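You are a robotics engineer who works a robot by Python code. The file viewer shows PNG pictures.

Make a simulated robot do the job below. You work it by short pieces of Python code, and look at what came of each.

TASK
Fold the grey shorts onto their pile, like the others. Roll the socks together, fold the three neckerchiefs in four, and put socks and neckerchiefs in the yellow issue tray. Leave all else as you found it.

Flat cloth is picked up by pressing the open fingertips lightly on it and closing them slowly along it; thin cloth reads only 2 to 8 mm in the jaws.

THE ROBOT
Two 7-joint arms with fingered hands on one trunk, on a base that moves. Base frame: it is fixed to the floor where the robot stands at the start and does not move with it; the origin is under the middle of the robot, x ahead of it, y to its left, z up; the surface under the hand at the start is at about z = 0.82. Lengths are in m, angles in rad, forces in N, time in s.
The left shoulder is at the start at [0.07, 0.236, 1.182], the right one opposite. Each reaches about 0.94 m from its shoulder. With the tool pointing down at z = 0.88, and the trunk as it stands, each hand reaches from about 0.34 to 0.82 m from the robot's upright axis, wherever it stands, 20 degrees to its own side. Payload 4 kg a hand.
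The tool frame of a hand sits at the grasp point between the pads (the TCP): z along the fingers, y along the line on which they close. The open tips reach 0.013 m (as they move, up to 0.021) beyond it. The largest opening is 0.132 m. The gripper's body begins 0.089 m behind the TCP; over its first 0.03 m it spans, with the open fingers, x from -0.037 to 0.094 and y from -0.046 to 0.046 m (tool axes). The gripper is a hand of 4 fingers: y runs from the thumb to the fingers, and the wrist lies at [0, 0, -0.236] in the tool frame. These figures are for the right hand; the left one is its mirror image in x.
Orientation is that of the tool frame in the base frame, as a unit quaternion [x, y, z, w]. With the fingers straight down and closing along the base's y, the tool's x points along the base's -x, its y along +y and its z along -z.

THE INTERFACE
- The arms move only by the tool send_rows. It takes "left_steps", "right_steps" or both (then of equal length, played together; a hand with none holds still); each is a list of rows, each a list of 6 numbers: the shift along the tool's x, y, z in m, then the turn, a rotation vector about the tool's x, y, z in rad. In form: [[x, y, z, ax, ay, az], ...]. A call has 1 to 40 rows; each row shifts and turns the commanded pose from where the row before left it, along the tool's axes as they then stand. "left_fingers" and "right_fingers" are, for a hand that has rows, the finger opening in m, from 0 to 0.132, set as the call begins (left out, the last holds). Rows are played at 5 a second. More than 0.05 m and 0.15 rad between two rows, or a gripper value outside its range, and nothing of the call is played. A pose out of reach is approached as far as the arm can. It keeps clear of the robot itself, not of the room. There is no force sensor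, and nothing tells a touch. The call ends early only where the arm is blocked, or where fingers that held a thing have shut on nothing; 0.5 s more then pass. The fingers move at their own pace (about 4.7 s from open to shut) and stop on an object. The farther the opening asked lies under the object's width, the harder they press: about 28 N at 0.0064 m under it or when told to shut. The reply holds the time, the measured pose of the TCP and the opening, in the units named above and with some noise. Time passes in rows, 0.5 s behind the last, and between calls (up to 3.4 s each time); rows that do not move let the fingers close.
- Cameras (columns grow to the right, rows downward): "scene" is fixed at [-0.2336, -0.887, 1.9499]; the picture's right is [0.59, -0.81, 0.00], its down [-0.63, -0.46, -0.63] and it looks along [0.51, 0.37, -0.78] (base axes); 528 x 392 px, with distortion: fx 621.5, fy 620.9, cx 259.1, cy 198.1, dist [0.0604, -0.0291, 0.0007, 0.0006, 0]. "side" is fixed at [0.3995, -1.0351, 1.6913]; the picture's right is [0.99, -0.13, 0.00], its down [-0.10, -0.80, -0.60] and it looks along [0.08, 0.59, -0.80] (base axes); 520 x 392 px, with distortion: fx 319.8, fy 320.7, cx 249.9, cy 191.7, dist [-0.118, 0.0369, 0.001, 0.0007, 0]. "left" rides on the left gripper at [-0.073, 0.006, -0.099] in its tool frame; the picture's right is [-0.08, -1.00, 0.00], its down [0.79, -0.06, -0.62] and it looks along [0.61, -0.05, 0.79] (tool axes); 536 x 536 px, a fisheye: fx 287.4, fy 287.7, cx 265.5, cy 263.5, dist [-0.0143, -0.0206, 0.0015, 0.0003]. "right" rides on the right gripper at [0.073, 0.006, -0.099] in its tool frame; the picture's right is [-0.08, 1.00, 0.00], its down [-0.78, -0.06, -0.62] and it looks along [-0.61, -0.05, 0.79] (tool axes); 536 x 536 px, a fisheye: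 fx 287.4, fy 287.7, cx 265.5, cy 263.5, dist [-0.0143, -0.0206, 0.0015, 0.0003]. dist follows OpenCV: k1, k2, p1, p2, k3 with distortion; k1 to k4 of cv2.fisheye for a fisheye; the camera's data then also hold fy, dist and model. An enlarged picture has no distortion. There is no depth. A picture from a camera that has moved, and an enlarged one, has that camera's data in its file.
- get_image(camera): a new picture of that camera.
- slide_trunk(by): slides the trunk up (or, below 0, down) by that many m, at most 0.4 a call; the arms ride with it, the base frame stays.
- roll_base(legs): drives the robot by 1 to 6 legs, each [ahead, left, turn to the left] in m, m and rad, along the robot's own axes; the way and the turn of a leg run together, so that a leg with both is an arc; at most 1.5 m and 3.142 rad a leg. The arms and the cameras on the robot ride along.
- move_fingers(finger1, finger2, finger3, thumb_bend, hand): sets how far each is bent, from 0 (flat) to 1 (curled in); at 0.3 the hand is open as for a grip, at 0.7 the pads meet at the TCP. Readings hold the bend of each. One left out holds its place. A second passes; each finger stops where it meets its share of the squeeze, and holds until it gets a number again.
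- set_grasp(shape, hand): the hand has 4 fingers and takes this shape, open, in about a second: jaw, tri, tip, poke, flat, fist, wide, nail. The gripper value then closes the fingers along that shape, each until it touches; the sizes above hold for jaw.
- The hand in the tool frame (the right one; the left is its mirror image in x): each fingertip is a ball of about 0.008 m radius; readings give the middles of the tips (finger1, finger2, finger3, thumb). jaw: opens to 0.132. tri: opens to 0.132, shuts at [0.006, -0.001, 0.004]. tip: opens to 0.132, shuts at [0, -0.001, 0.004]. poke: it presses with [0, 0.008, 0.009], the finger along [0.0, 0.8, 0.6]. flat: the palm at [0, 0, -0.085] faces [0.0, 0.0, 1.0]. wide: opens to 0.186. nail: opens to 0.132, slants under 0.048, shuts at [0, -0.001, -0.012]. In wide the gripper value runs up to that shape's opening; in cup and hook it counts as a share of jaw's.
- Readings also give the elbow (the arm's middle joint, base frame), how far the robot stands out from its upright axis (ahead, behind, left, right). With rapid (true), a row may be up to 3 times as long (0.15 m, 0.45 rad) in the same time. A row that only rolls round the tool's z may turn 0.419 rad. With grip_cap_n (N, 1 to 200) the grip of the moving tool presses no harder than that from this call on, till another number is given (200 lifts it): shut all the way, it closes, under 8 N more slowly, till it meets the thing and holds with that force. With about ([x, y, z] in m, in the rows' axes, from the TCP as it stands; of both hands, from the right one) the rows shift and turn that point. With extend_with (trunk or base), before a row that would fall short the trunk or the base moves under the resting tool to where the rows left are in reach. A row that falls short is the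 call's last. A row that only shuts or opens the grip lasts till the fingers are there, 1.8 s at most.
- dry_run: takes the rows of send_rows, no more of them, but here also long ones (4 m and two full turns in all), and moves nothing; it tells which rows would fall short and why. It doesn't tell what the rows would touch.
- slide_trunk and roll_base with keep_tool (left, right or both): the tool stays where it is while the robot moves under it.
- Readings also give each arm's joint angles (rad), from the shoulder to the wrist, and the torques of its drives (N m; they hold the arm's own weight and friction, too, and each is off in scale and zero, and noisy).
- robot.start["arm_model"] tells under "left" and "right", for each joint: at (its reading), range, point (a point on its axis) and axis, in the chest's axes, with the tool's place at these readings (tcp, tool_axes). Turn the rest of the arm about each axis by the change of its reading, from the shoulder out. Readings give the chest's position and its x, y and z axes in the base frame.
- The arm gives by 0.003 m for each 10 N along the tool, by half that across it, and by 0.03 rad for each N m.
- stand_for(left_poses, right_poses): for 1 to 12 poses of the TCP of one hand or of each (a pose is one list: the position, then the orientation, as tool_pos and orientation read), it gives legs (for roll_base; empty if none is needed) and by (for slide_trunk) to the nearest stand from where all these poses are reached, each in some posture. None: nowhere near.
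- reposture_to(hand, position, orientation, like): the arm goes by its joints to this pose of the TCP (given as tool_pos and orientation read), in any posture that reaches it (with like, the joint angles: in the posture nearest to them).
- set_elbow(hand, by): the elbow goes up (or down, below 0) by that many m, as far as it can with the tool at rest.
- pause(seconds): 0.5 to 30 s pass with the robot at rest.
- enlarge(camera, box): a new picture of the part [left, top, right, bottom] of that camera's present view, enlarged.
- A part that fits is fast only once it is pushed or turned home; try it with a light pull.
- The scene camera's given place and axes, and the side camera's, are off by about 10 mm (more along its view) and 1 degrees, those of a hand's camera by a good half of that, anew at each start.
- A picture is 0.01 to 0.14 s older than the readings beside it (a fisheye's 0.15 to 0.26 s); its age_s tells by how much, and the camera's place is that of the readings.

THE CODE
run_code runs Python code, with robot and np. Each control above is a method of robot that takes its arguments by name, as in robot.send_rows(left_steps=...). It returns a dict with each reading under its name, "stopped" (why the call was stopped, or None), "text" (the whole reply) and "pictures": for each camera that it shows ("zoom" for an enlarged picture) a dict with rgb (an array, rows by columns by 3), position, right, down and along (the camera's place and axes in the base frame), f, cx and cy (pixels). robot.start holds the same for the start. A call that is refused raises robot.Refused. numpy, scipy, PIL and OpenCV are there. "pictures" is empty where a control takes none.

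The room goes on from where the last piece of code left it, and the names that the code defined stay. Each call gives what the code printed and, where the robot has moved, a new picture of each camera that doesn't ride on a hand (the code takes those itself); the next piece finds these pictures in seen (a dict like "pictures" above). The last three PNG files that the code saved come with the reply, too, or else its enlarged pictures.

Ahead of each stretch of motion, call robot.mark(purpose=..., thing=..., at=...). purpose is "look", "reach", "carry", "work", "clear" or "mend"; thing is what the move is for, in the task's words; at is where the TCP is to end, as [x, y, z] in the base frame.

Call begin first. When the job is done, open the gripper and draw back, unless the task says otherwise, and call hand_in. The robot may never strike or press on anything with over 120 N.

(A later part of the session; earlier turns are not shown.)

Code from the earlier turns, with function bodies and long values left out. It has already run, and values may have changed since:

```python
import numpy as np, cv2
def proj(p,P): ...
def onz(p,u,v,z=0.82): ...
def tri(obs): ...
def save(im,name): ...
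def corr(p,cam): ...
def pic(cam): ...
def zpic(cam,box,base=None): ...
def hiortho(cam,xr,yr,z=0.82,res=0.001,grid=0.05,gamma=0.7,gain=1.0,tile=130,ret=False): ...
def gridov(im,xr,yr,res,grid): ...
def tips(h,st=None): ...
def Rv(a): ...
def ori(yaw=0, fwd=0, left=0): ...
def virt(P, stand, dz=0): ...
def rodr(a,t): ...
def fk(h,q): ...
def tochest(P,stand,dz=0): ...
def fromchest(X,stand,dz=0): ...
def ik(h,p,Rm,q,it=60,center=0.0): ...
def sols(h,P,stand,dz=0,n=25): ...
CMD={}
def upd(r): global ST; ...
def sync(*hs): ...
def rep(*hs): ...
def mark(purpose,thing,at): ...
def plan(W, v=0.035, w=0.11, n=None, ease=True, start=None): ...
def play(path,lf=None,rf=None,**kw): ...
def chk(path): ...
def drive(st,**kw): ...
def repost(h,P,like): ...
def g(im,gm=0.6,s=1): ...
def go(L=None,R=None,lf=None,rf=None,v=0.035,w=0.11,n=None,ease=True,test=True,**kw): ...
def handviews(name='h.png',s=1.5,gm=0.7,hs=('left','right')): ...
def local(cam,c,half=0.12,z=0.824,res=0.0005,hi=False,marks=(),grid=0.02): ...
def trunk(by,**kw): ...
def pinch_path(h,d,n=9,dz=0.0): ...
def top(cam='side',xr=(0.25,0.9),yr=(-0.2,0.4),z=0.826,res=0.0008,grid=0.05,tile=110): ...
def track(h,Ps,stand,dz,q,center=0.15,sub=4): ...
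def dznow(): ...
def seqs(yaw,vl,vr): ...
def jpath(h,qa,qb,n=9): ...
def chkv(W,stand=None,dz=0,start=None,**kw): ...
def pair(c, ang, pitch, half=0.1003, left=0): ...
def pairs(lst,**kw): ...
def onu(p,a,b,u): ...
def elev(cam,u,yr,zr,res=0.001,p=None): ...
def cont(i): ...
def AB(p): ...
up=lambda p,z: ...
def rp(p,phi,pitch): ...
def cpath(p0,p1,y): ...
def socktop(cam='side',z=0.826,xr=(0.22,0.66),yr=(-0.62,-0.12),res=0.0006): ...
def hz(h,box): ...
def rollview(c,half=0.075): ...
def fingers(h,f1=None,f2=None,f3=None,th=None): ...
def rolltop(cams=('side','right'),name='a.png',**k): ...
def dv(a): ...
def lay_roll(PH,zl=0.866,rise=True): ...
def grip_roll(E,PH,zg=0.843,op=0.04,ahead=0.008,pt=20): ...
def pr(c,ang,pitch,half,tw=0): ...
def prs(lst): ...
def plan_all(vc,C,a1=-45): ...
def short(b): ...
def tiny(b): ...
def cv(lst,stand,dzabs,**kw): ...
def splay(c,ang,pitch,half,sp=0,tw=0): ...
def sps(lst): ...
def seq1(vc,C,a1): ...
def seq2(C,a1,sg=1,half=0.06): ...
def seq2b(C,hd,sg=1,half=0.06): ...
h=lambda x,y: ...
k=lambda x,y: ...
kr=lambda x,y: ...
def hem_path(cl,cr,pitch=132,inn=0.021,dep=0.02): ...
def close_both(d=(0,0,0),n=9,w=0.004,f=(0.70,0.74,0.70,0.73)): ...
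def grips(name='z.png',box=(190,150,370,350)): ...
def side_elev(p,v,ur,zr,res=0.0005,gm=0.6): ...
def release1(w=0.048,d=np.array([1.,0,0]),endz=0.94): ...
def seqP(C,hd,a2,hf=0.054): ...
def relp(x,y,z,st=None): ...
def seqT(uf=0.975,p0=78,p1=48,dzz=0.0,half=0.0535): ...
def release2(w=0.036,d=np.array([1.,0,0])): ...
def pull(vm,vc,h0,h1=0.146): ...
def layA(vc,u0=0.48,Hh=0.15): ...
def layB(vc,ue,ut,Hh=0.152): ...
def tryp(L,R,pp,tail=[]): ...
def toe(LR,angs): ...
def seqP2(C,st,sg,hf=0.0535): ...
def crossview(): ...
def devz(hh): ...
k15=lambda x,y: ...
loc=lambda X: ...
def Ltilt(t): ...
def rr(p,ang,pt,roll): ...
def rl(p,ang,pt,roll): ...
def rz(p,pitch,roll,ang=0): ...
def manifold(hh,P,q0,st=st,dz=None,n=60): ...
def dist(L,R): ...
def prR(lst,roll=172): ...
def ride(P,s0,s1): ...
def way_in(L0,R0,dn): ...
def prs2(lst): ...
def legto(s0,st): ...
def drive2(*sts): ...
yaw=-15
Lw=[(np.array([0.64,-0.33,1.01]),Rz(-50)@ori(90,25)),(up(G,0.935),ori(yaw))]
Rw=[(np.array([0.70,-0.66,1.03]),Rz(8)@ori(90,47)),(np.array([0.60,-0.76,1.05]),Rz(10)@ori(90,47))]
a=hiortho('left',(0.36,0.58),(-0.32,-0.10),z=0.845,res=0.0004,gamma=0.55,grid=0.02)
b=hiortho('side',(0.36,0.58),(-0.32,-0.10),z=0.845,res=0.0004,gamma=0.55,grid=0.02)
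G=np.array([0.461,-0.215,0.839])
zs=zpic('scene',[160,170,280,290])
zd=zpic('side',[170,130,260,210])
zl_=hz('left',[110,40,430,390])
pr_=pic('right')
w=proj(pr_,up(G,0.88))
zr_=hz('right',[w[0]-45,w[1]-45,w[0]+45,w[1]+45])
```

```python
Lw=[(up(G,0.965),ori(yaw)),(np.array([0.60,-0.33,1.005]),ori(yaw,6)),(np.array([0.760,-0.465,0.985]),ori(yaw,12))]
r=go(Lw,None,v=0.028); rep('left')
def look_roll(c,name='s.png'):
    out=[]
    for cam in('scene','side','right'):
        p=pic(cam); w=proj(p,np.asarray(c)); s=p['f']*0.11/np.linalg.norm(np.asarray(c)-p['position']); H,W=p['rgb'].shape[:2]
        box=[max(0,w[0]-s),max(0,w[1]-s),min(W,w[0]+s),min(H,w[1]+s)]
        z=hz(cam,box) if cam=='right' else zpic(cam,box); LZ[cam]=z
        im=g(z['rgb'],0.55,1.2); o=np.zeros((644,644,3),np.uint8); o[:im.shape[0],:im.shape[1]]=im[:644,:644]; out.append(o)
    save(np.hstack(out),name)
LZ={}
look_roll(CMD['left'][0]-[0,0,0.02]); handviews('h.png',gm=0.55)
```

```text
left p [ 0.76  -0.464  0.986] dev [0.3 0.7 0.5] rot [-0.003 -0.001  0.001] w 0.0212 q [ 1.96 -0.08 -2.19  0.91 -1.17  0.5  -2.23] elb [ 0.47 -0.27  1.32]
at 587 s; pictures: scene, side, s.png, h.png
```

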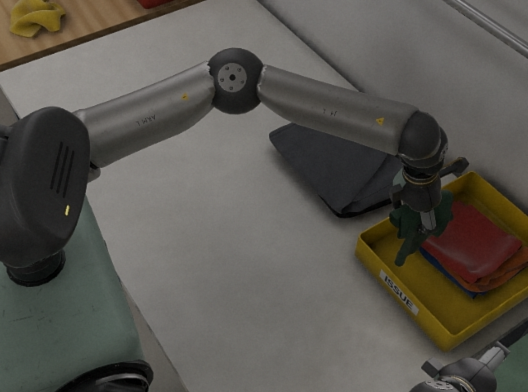

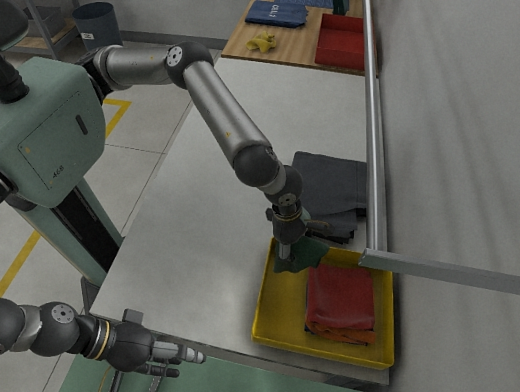

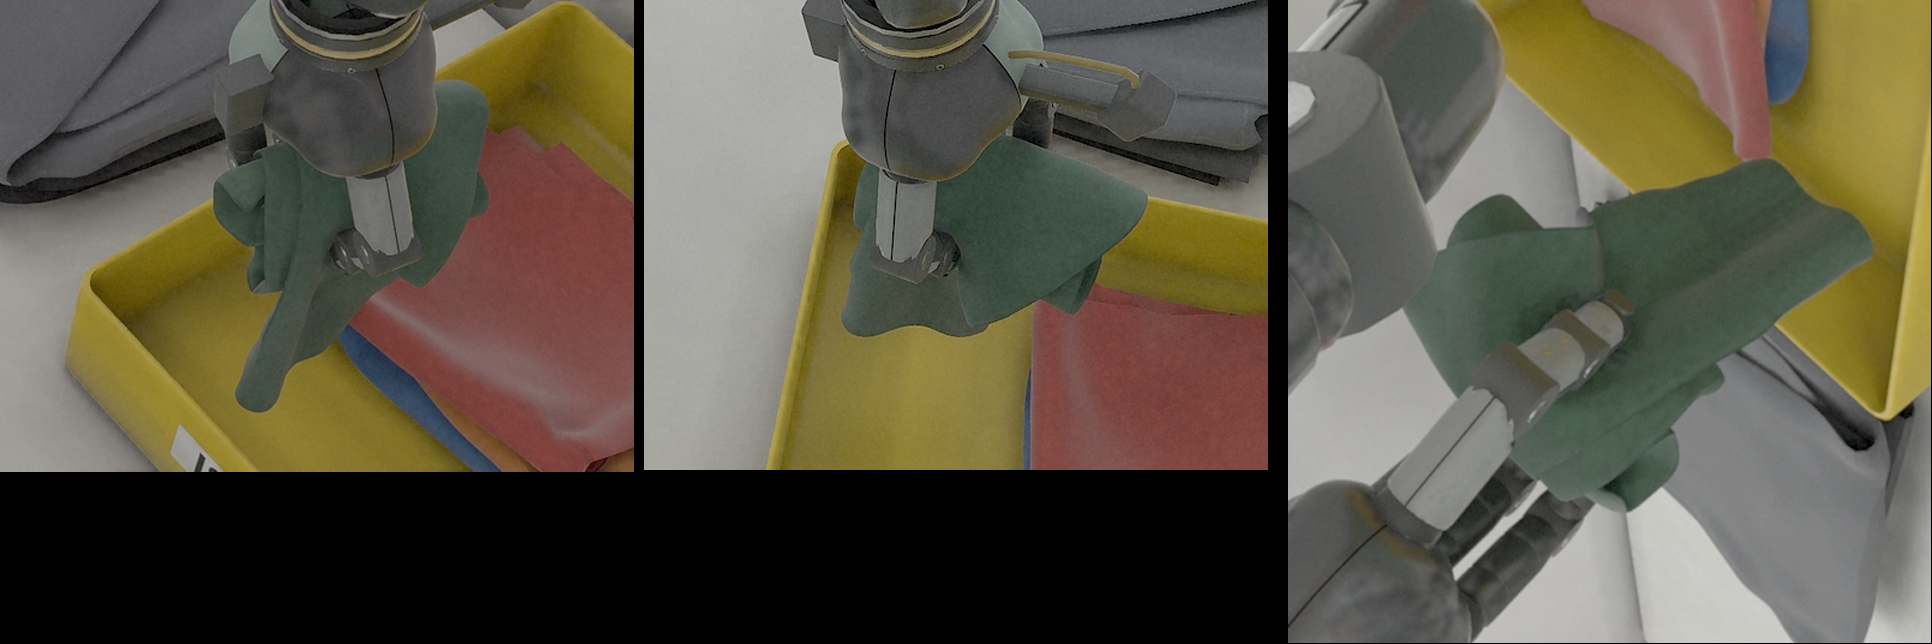

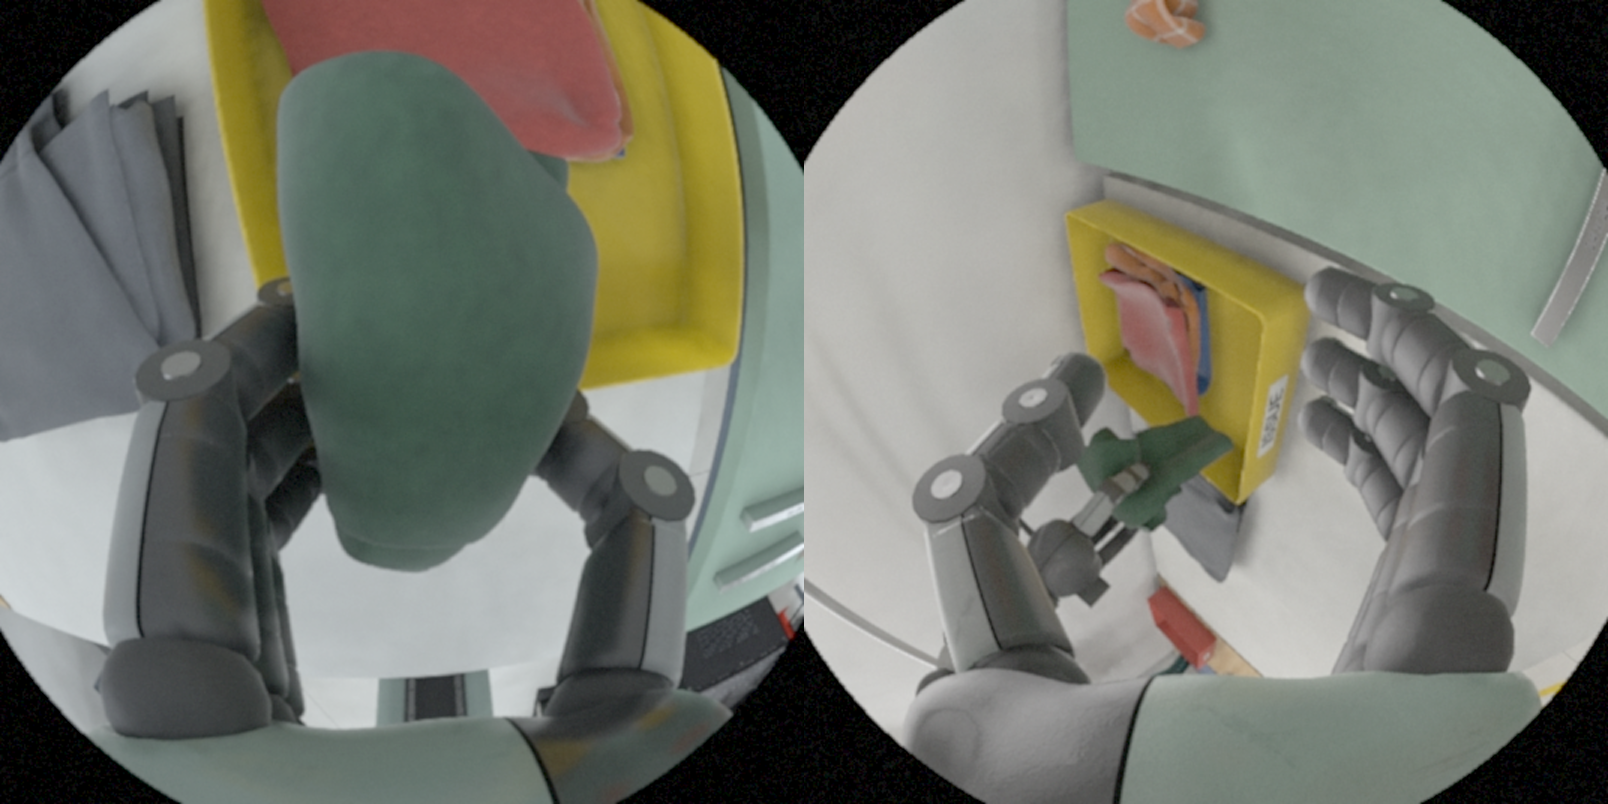

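```python
q=1/1.2
def T3(sc=None,sd=None,rt=None):
    o=[]
    if sc: o.append((LZ['scene'],sc[0]*q,sc[1]*q))
    if sd: o.append((LZ['side'],(sd[0]-644)*q,sd[1]*q))
    if rt: o.append((LZ['right'],(rt[0]-1288)*q,rt[1]*q))
    X,e=tri(o); return X.round(3),np.round(e,3)
print('thumb tip',tips('left')[3].round(3),T3((345,262),(942,262),(1618,305)))
print('tail near',T3((252,405),(848,325),(1870,248)))
print('tail far',T3((325,348),(985,330),(1775,160)))
print('roll near end',T3((216,195),(856,185),(1630,508)))
print('roll far top',T3((480,95),(1146,200),(1405,300)))
print('roll far low',T3((486,205),(1076,310),(1500,195)))
print('roll near low',T3((258,288),None,(1722,378)))
print(tips('left').round(3))
```

```text
thumb tip [ 0.755 -0.488  0.981] (array([ 0.753, -0.485,  0.975]), array([0.001, 0.003, 0.003]))
tail near (array([ 0.715, -0.488,  0.892]), array([0.002, 0.004, 0.006]))
tail far (array([ 0.78 , -0.471,  0.876]), array([0.006, 0.006, 0.006]))
roll near end (array([ 0.706, -0.455,  1.008]), array([0.012, 0.017, 0.006]))
roll far top (array([ 0.83 , -0.463,  1.025]), array([0.008, 0.006, 0.011]))
roll far low (array([ 0.815, -0.499,  0.986]), array([0.005, 0.002, 0.006]))
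roll near low (array([ 0.714, -0.471,  0.964]), array([0.003, 0.003]))
[[ 0.787 -0.457  0.987]
 [ 0.765 -0.45   0.982]
 [ 0.744 -0.445  0.976]
 [ 0.755 -0.488  0.981]]
at 587 s; pictures: none, as the robot has not moved
```

```python
ur=0.769
arc=[((ur,-0.443,0.948),12),((ur,-0.452,0.924),12),((ur,-0.477,0.906),12),((ur,-0.500,0.882),12),((ur,-0.516,0.860),12),((ur,-0.523,0.847),12)]
Lw=[(np.array(p),ori(yaw,pt)) for p,pt in arc]
print(tiny(chk(plan({'left':Lw+[(np.array([ur-0.01,-0.515,0.95]),ori(yaw,14))]},v=0.012))))
r=go(Lw[:4],None,v=0.012); rep('left')
look_roll(CMD['left'][0]-[0,0,0.0])
```

```text
['OK']
left p [ 0.769 -0.499  0.882] dev [0.  1.3 0. ] rot [-0.005  0.001  0.001] w 0.0198 q [ 1.71 -0.24 -2.26  0.62 -1.1   0.47 -2.27] elb [ 0.47 -0.32  1.23]
at 591 s; pictures: scene, side, s.png
```

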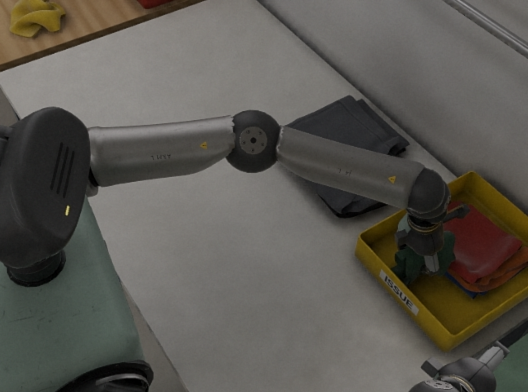

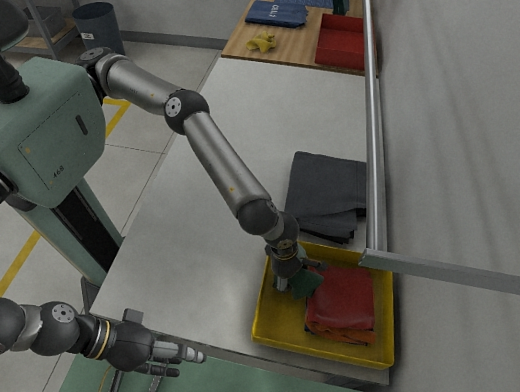

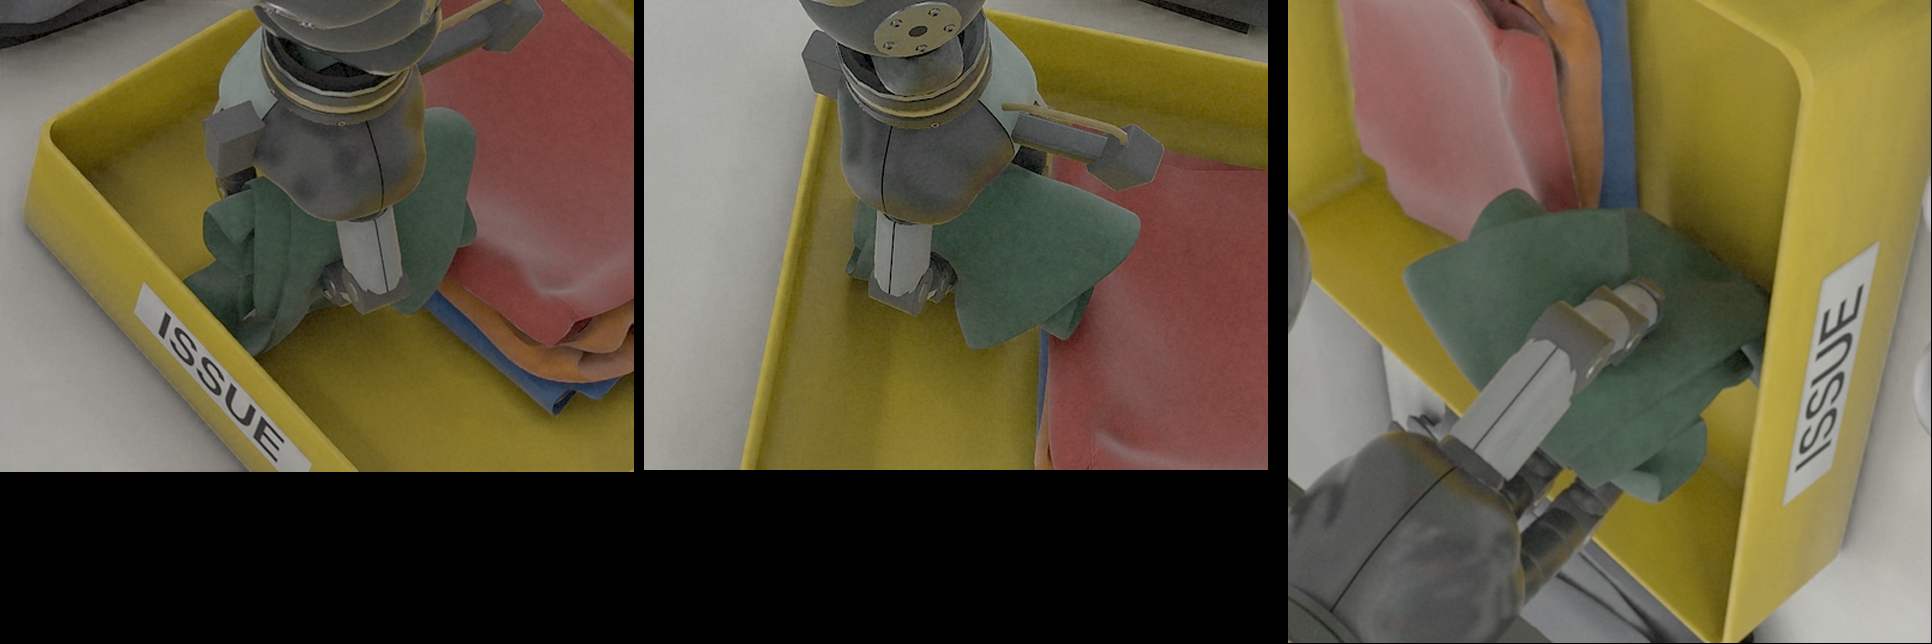

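```python
ur=0.765
Lw=[(np.array([ur,-0.516,0.861]),ori(yaw,12)),(np.array([ur,-0.523,0.848]),ori(yaw,12))]
r=go(Lw,None,v=0.012); rep('left')
look_roll(CMD['left'][0]+[0,0,0.01]); handviews('h.png',gm=0.55)
```

```text
left p [ 0.765 -0.522  0.849] dev [0.4 0.5 0.7] rot [0.003 0.001 0.002] w 0.0196 q [ 1.6  -0.38 -2.44  0.41 -1.04  0.61 -2.23] elb [ 0.45 -0.36  1.19]
at 594 s; pictures: scene, side, s.png, h.png
```

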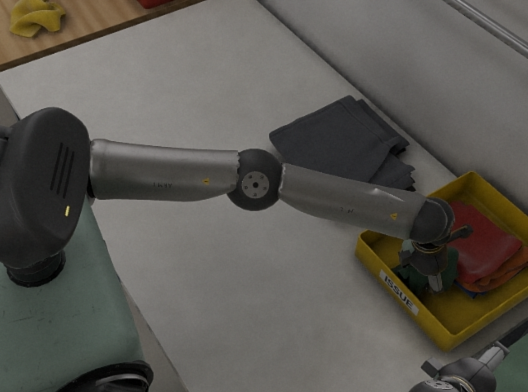

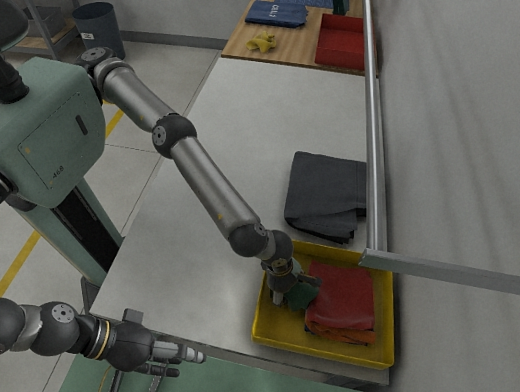

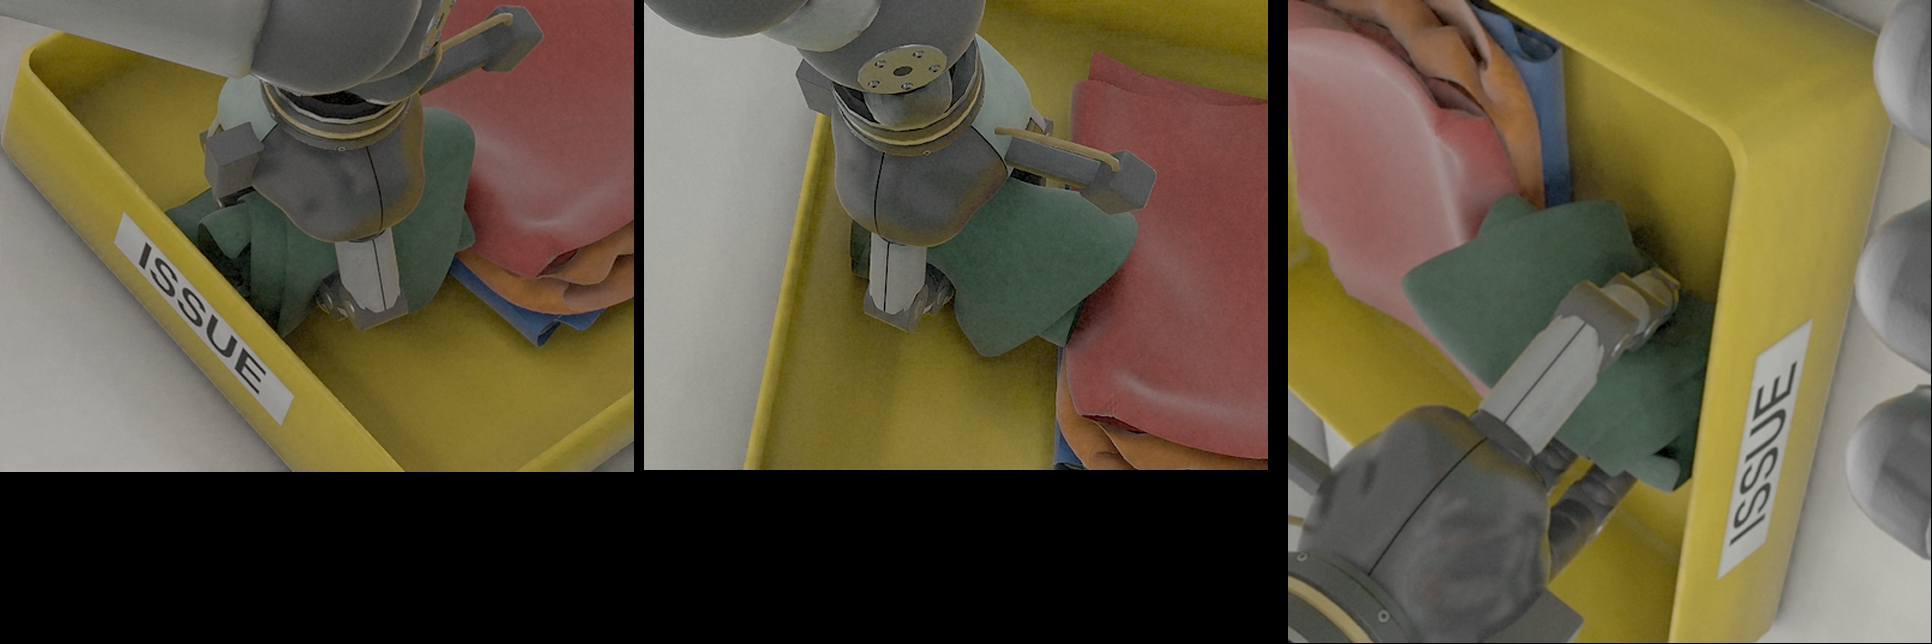

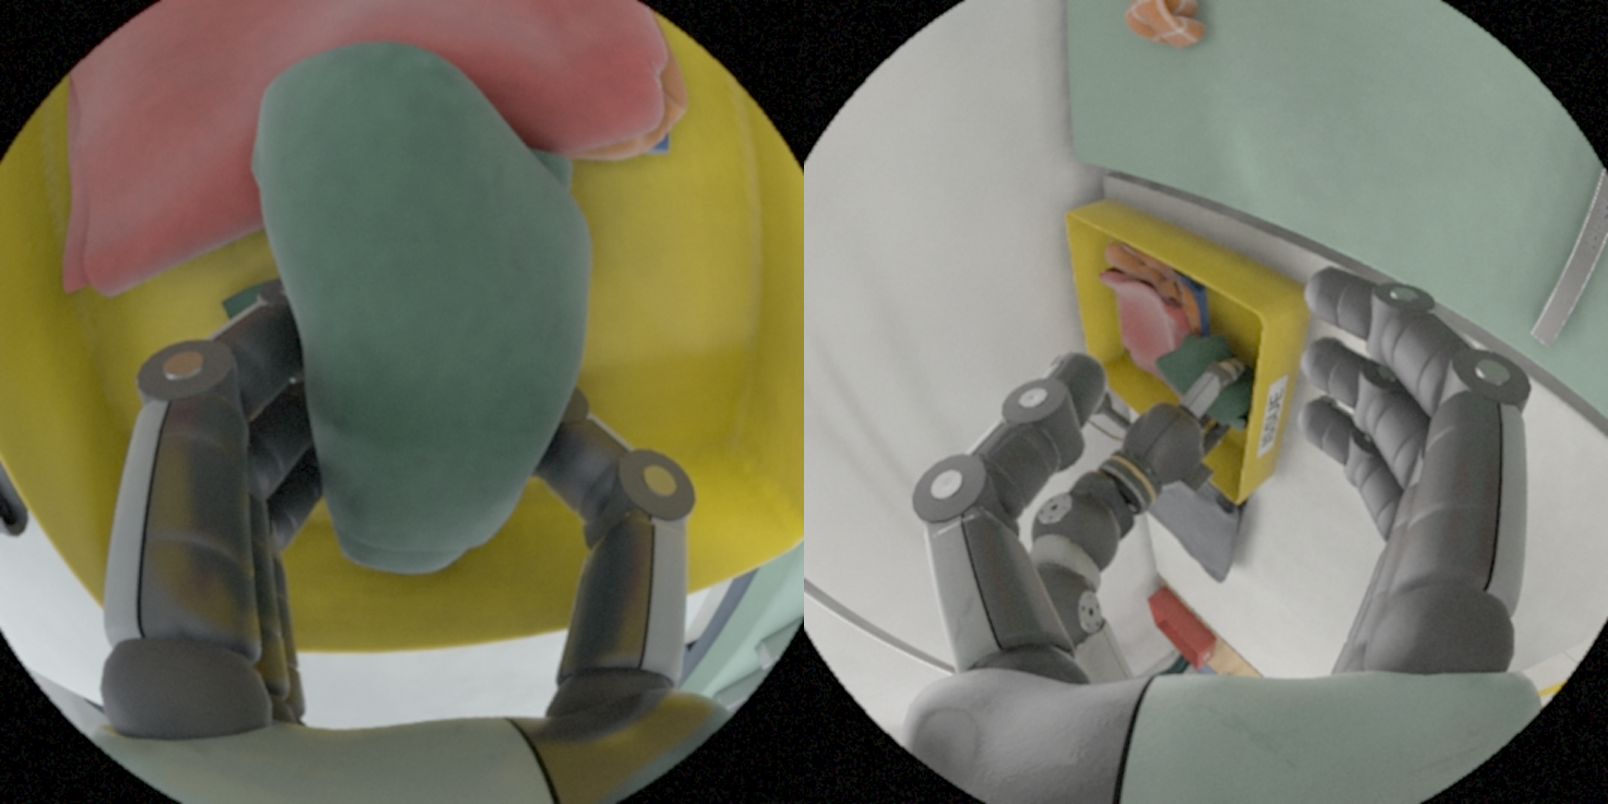

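```python
p0,R0=CMD['left']
mark('clear','socks',[0.74,-0.50,0.98])
path=[(p0+np.array([0,0.006,0.004])*min(1,(i+1)/6),R0) for i in range(13)]
r=play({'left':path},0.104); rep('left')
look_roll(CMD['left'][0]+[0,0,0.01]); handviews('h.png',gm=0.55)
```

```text
left p [ 0.766 -0.516  0.853] dev [0.8 0.7 0.7] rot [ 0.003 -0.001  0.002] w 0.1035 q [ 1.63 -0.34 -2.37  0.47 -1.06  0.55 -2.25] elb [ 0.46 -0.35  1.2 ]
at 597 s; pictures: scene, side, s.png, h.png
```

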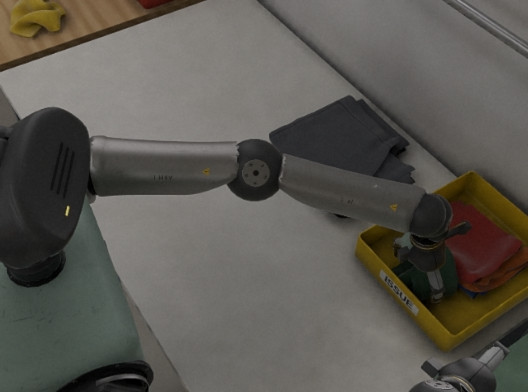

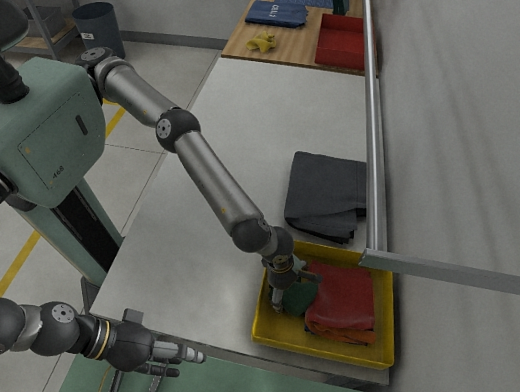

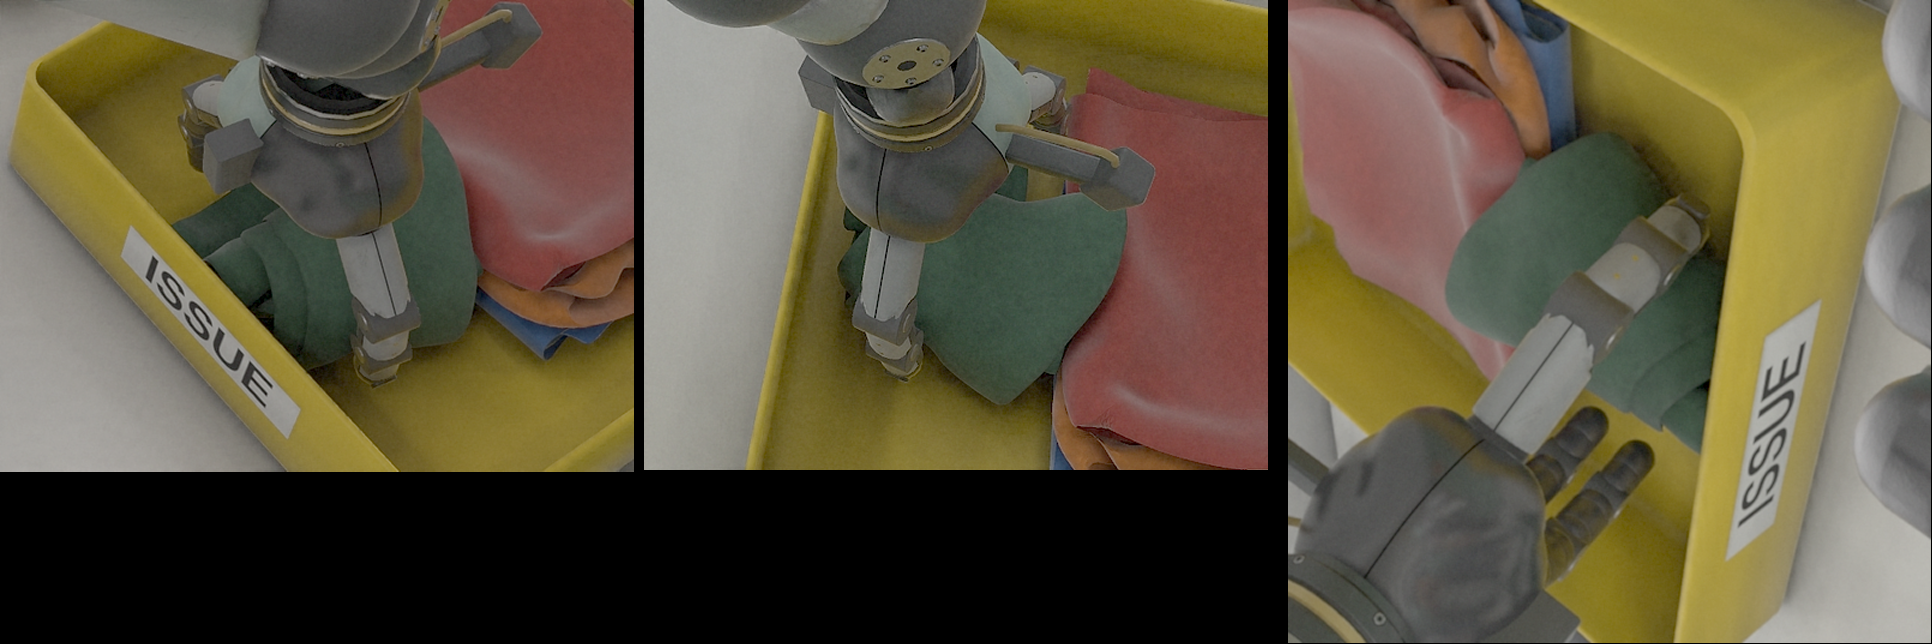

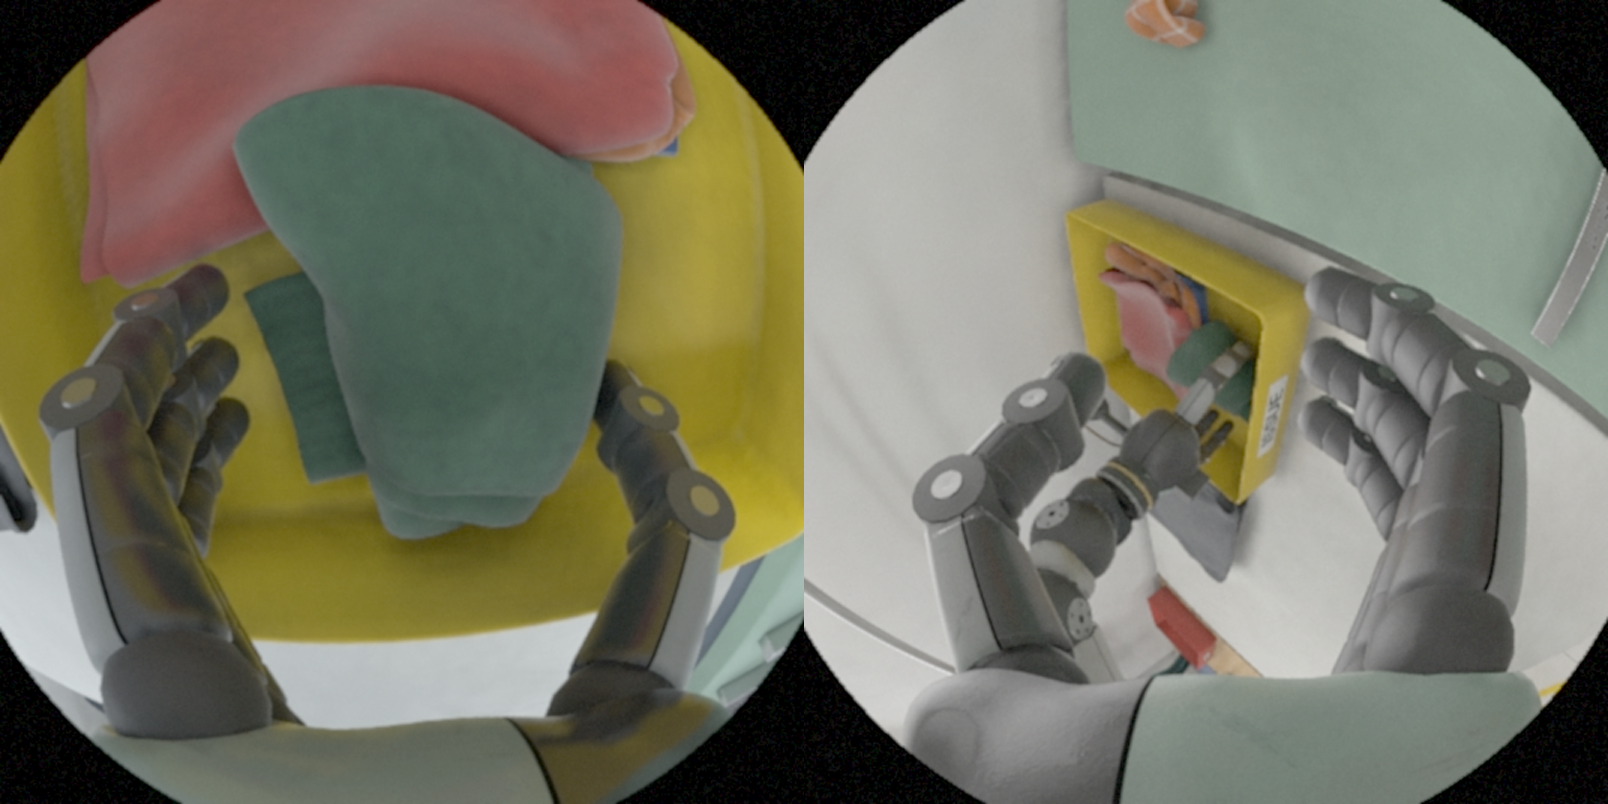

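```python
p0,R0=CMD['left']
Lw=[(p0+[0,-0.002,0.02],R0),(p0+[-0.003,0,0.065],R0),(p0+[-0.015,0.012,0.125],ori(yaw,14))]
r=go(Lw,None,0.122,v=0.018); rep('left')
look_roll([0.765,-0.52,0.85]); handviews('h.png',gm=0.55)
zl_=hz('left',[130,20,420,330]); save(g(zl_['rgb'],0.55,1.6),'z.png')
```

```text
left p [ 0.749 -0.504  0.977] dev [-0.9  1.1  0. ] rot [-0.001  0.003  0.   ] w 0.122 q [ 1.92 -0.16 -2.14  0.86 -1.21  0.44 -2.2 ] elb [ 0.47 -0.29  1.31]
at 599 s; pictures: scene, side, s.png, h.png, z.png
```

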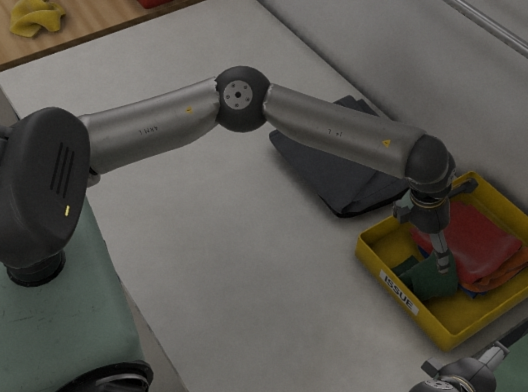

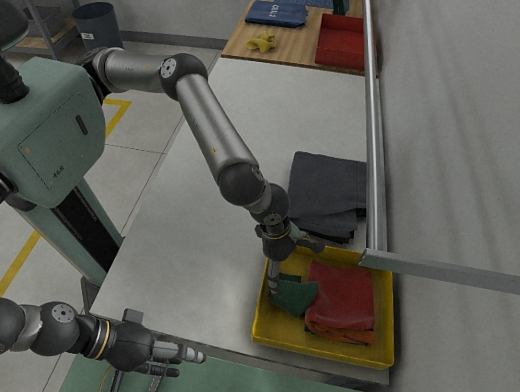

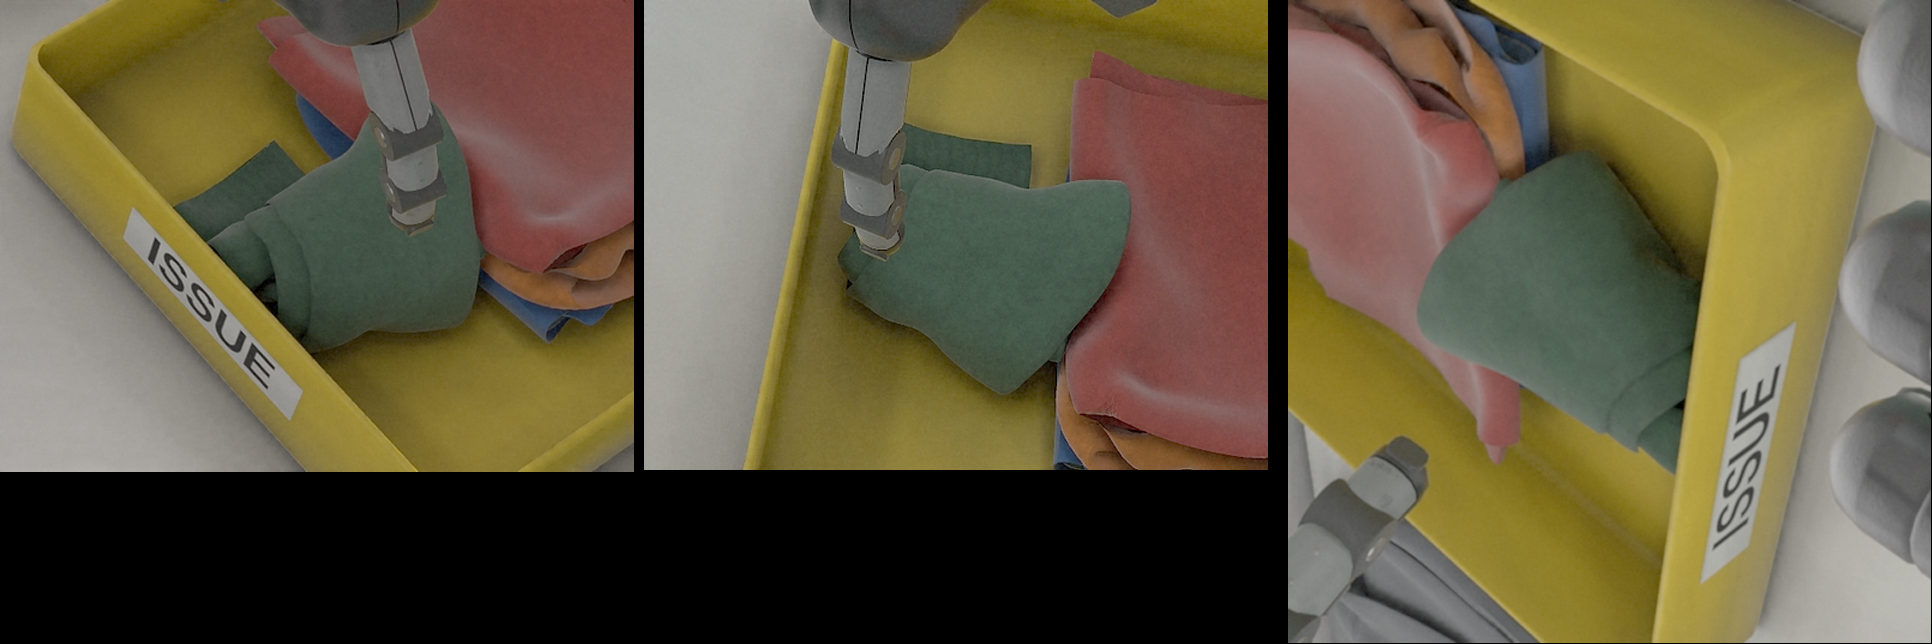

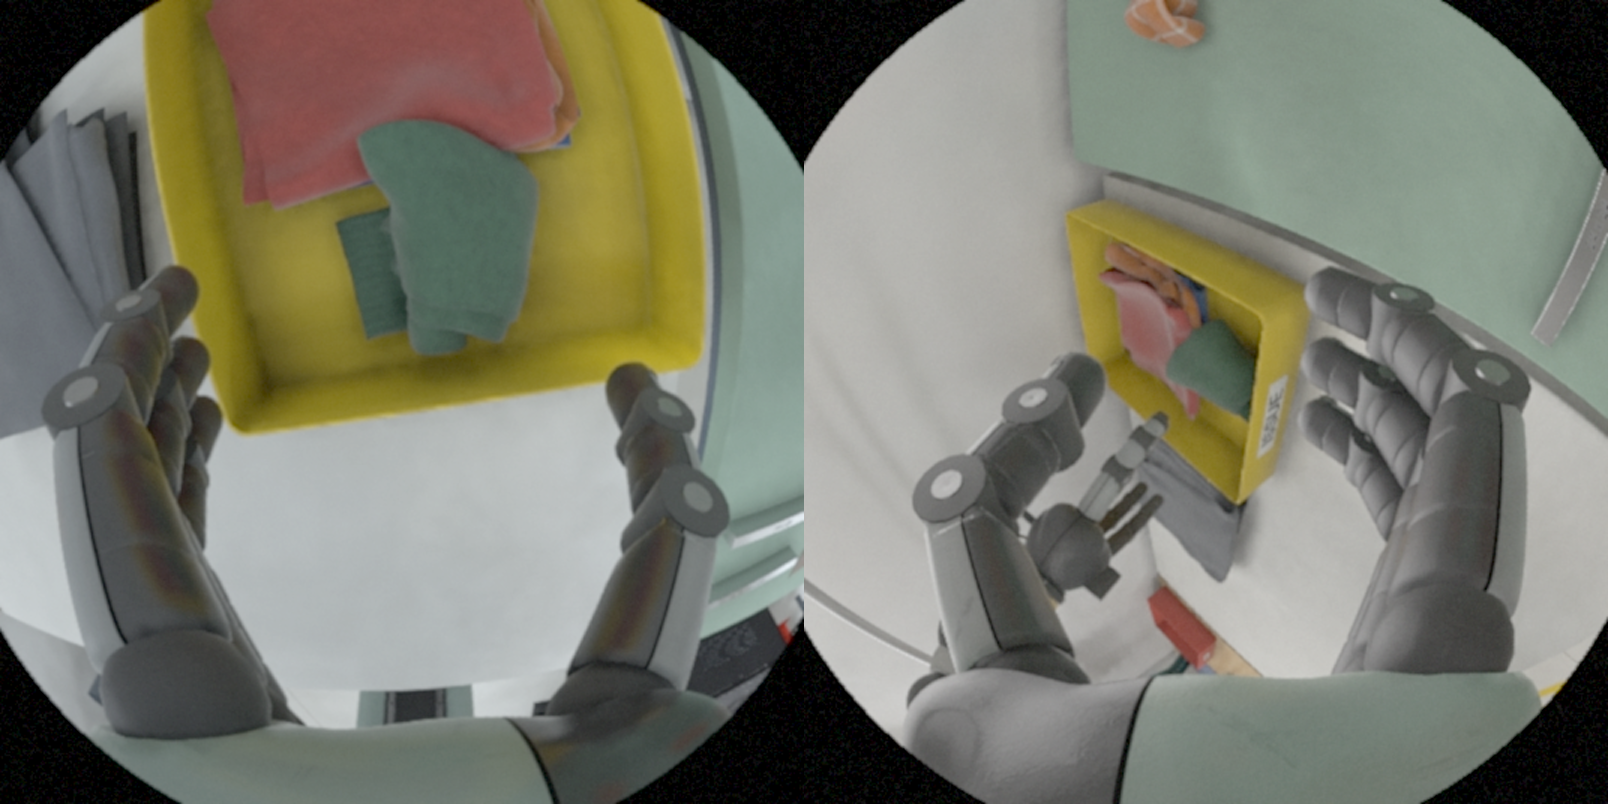

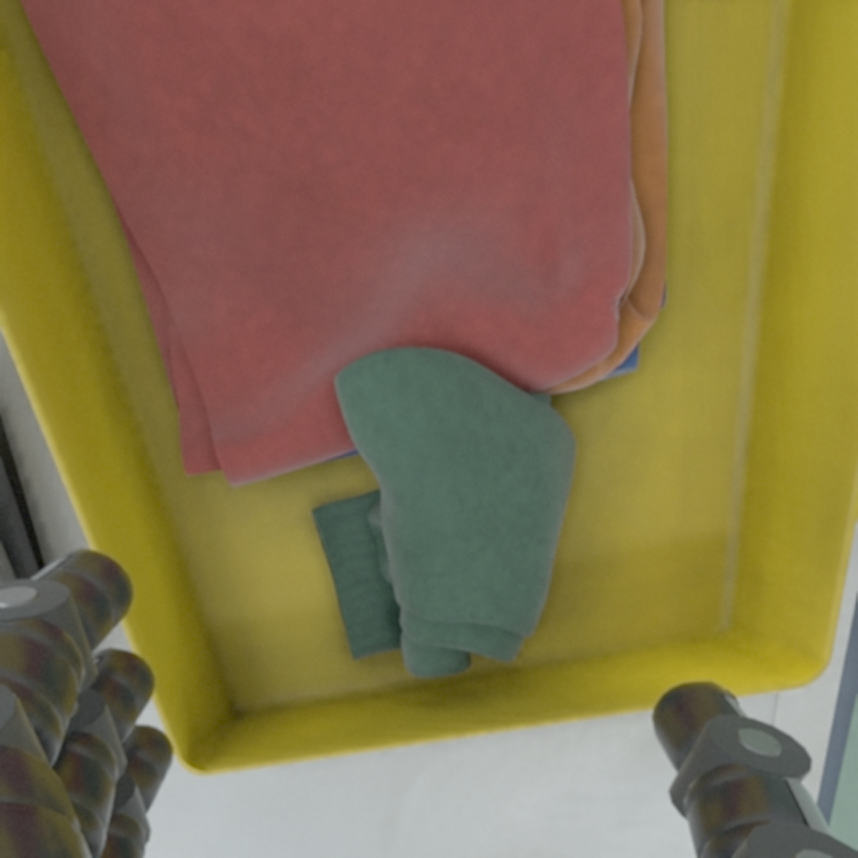

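```python
a=hiortho('left',(0.66,0.90),(-0.66,-0.38),z=0.845,res=0.0004,gamma=0.55,grid=0.02); b=hiortho('side',(0.66,0.90),(-0.66,-0.38),z=0.845,res=0.0004,gamma=0.55,grid=0.02)
save(np.hstack([a,b]),'a.png')
print('far top',T3(None,(1130,190),(1418,305)))
print('cuff far corner',tri([(LZ['side'],(1031-644)/1.2,146/1.2),(zl_,313/1.6,510/1.6)]))
print('cuff near corner',onz(zl_,353/1.6,658/1.6,0.828))
print('far +v corner',tri([(LZ['side'],(1128-644)/1.2,185/1.2),(zl_,336/1.6,380/1.6)]))
print('-v corner',tri([(LZ['side'],(1005-644)/1.2,393/1.2),(zl_,575/1.6,440/1.6)]))
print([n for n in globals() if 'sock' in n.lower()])
```

```text
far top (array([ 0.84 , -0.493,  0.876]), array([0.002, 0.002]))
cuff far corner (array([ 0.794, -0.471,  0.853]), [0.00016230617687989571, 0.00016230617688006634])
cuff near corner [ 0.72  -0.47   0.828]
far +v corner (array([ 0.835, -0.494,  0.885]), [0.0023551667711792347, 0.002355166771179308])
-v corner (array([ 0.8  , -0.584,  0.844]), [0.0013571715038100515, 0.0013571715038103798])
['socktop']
at 599 s; pictures: a.png
```

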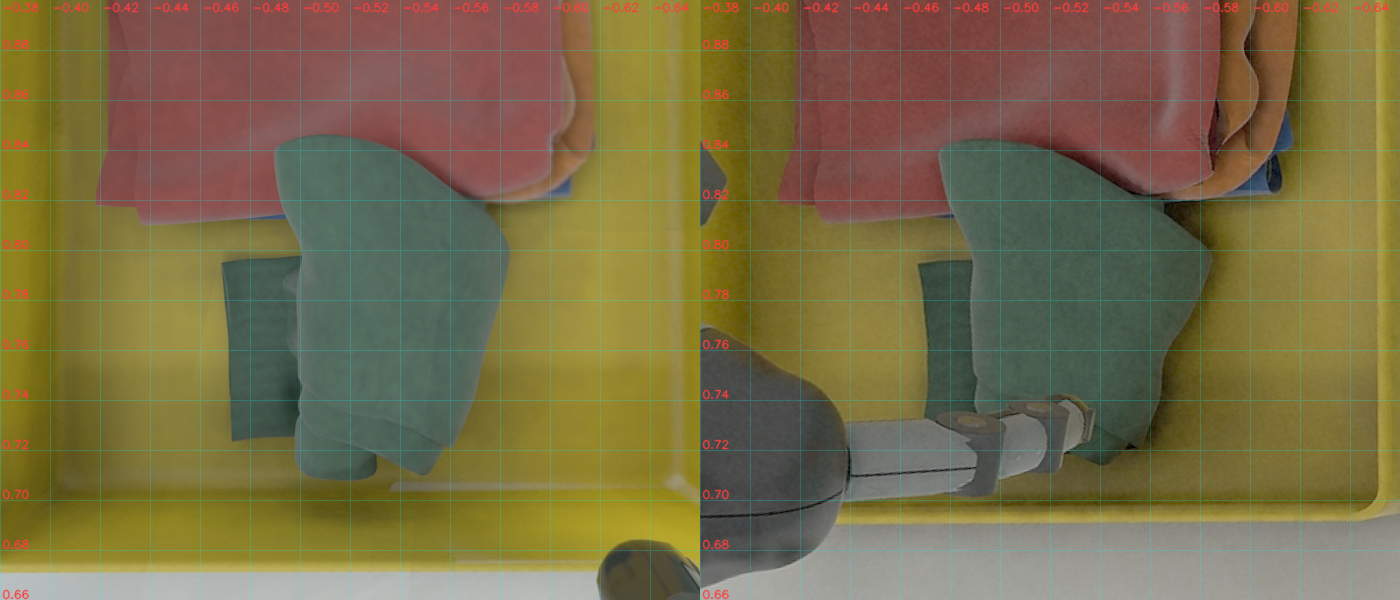

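```python
sp=robot.start['pictures']; print(sp.keys())
now={c:robot.get_image(camera=c)['pictures'][c] for c in('scene','side')}
row1=np.hstack([g(sp['scene']['rgb'],0.7,1.5),g(now['scene']['rgb'],0.7,1.5)]); row2=np.hstack([g(sp['side']['rgb'],0.7,1.5),g(now['side']['rgb'],0.7,1.5)])
W_=max(row1.shape[1],row2.shape[1]); pad=lambda a:np.pad(a,((0,0),(0,W_-a.shape[1]),(0,0)))
save(np.vstack([pad(row1),pad(row2)]),'cmp.png')
p=corr(sp['side'],'side')
xs=np.arange(1.05,0.22,-0.001); ys=np.arange(0.62,-0.72,-0.001); X,Y=np.meshgrid(xs,ys,indexing='ij'); uv=proj(p,np.stack([X,Y,np.full_like(X,0.823)],-1)).astype(np.float32)
im=g(cv2.remap(p['rgb'],uv[...,0],uv[...,1],cv2.INTER_CUBIC),0.7); save(gridov(np.ascontiguousarray(im),(0.22,1.05),(-0.72,0.62),0.001,0.1),'o.png')
```

```text
dict_keys(['scene', 'right', 'left', 'side'])
at 599 s; pictures: cmp.png, o.png
```

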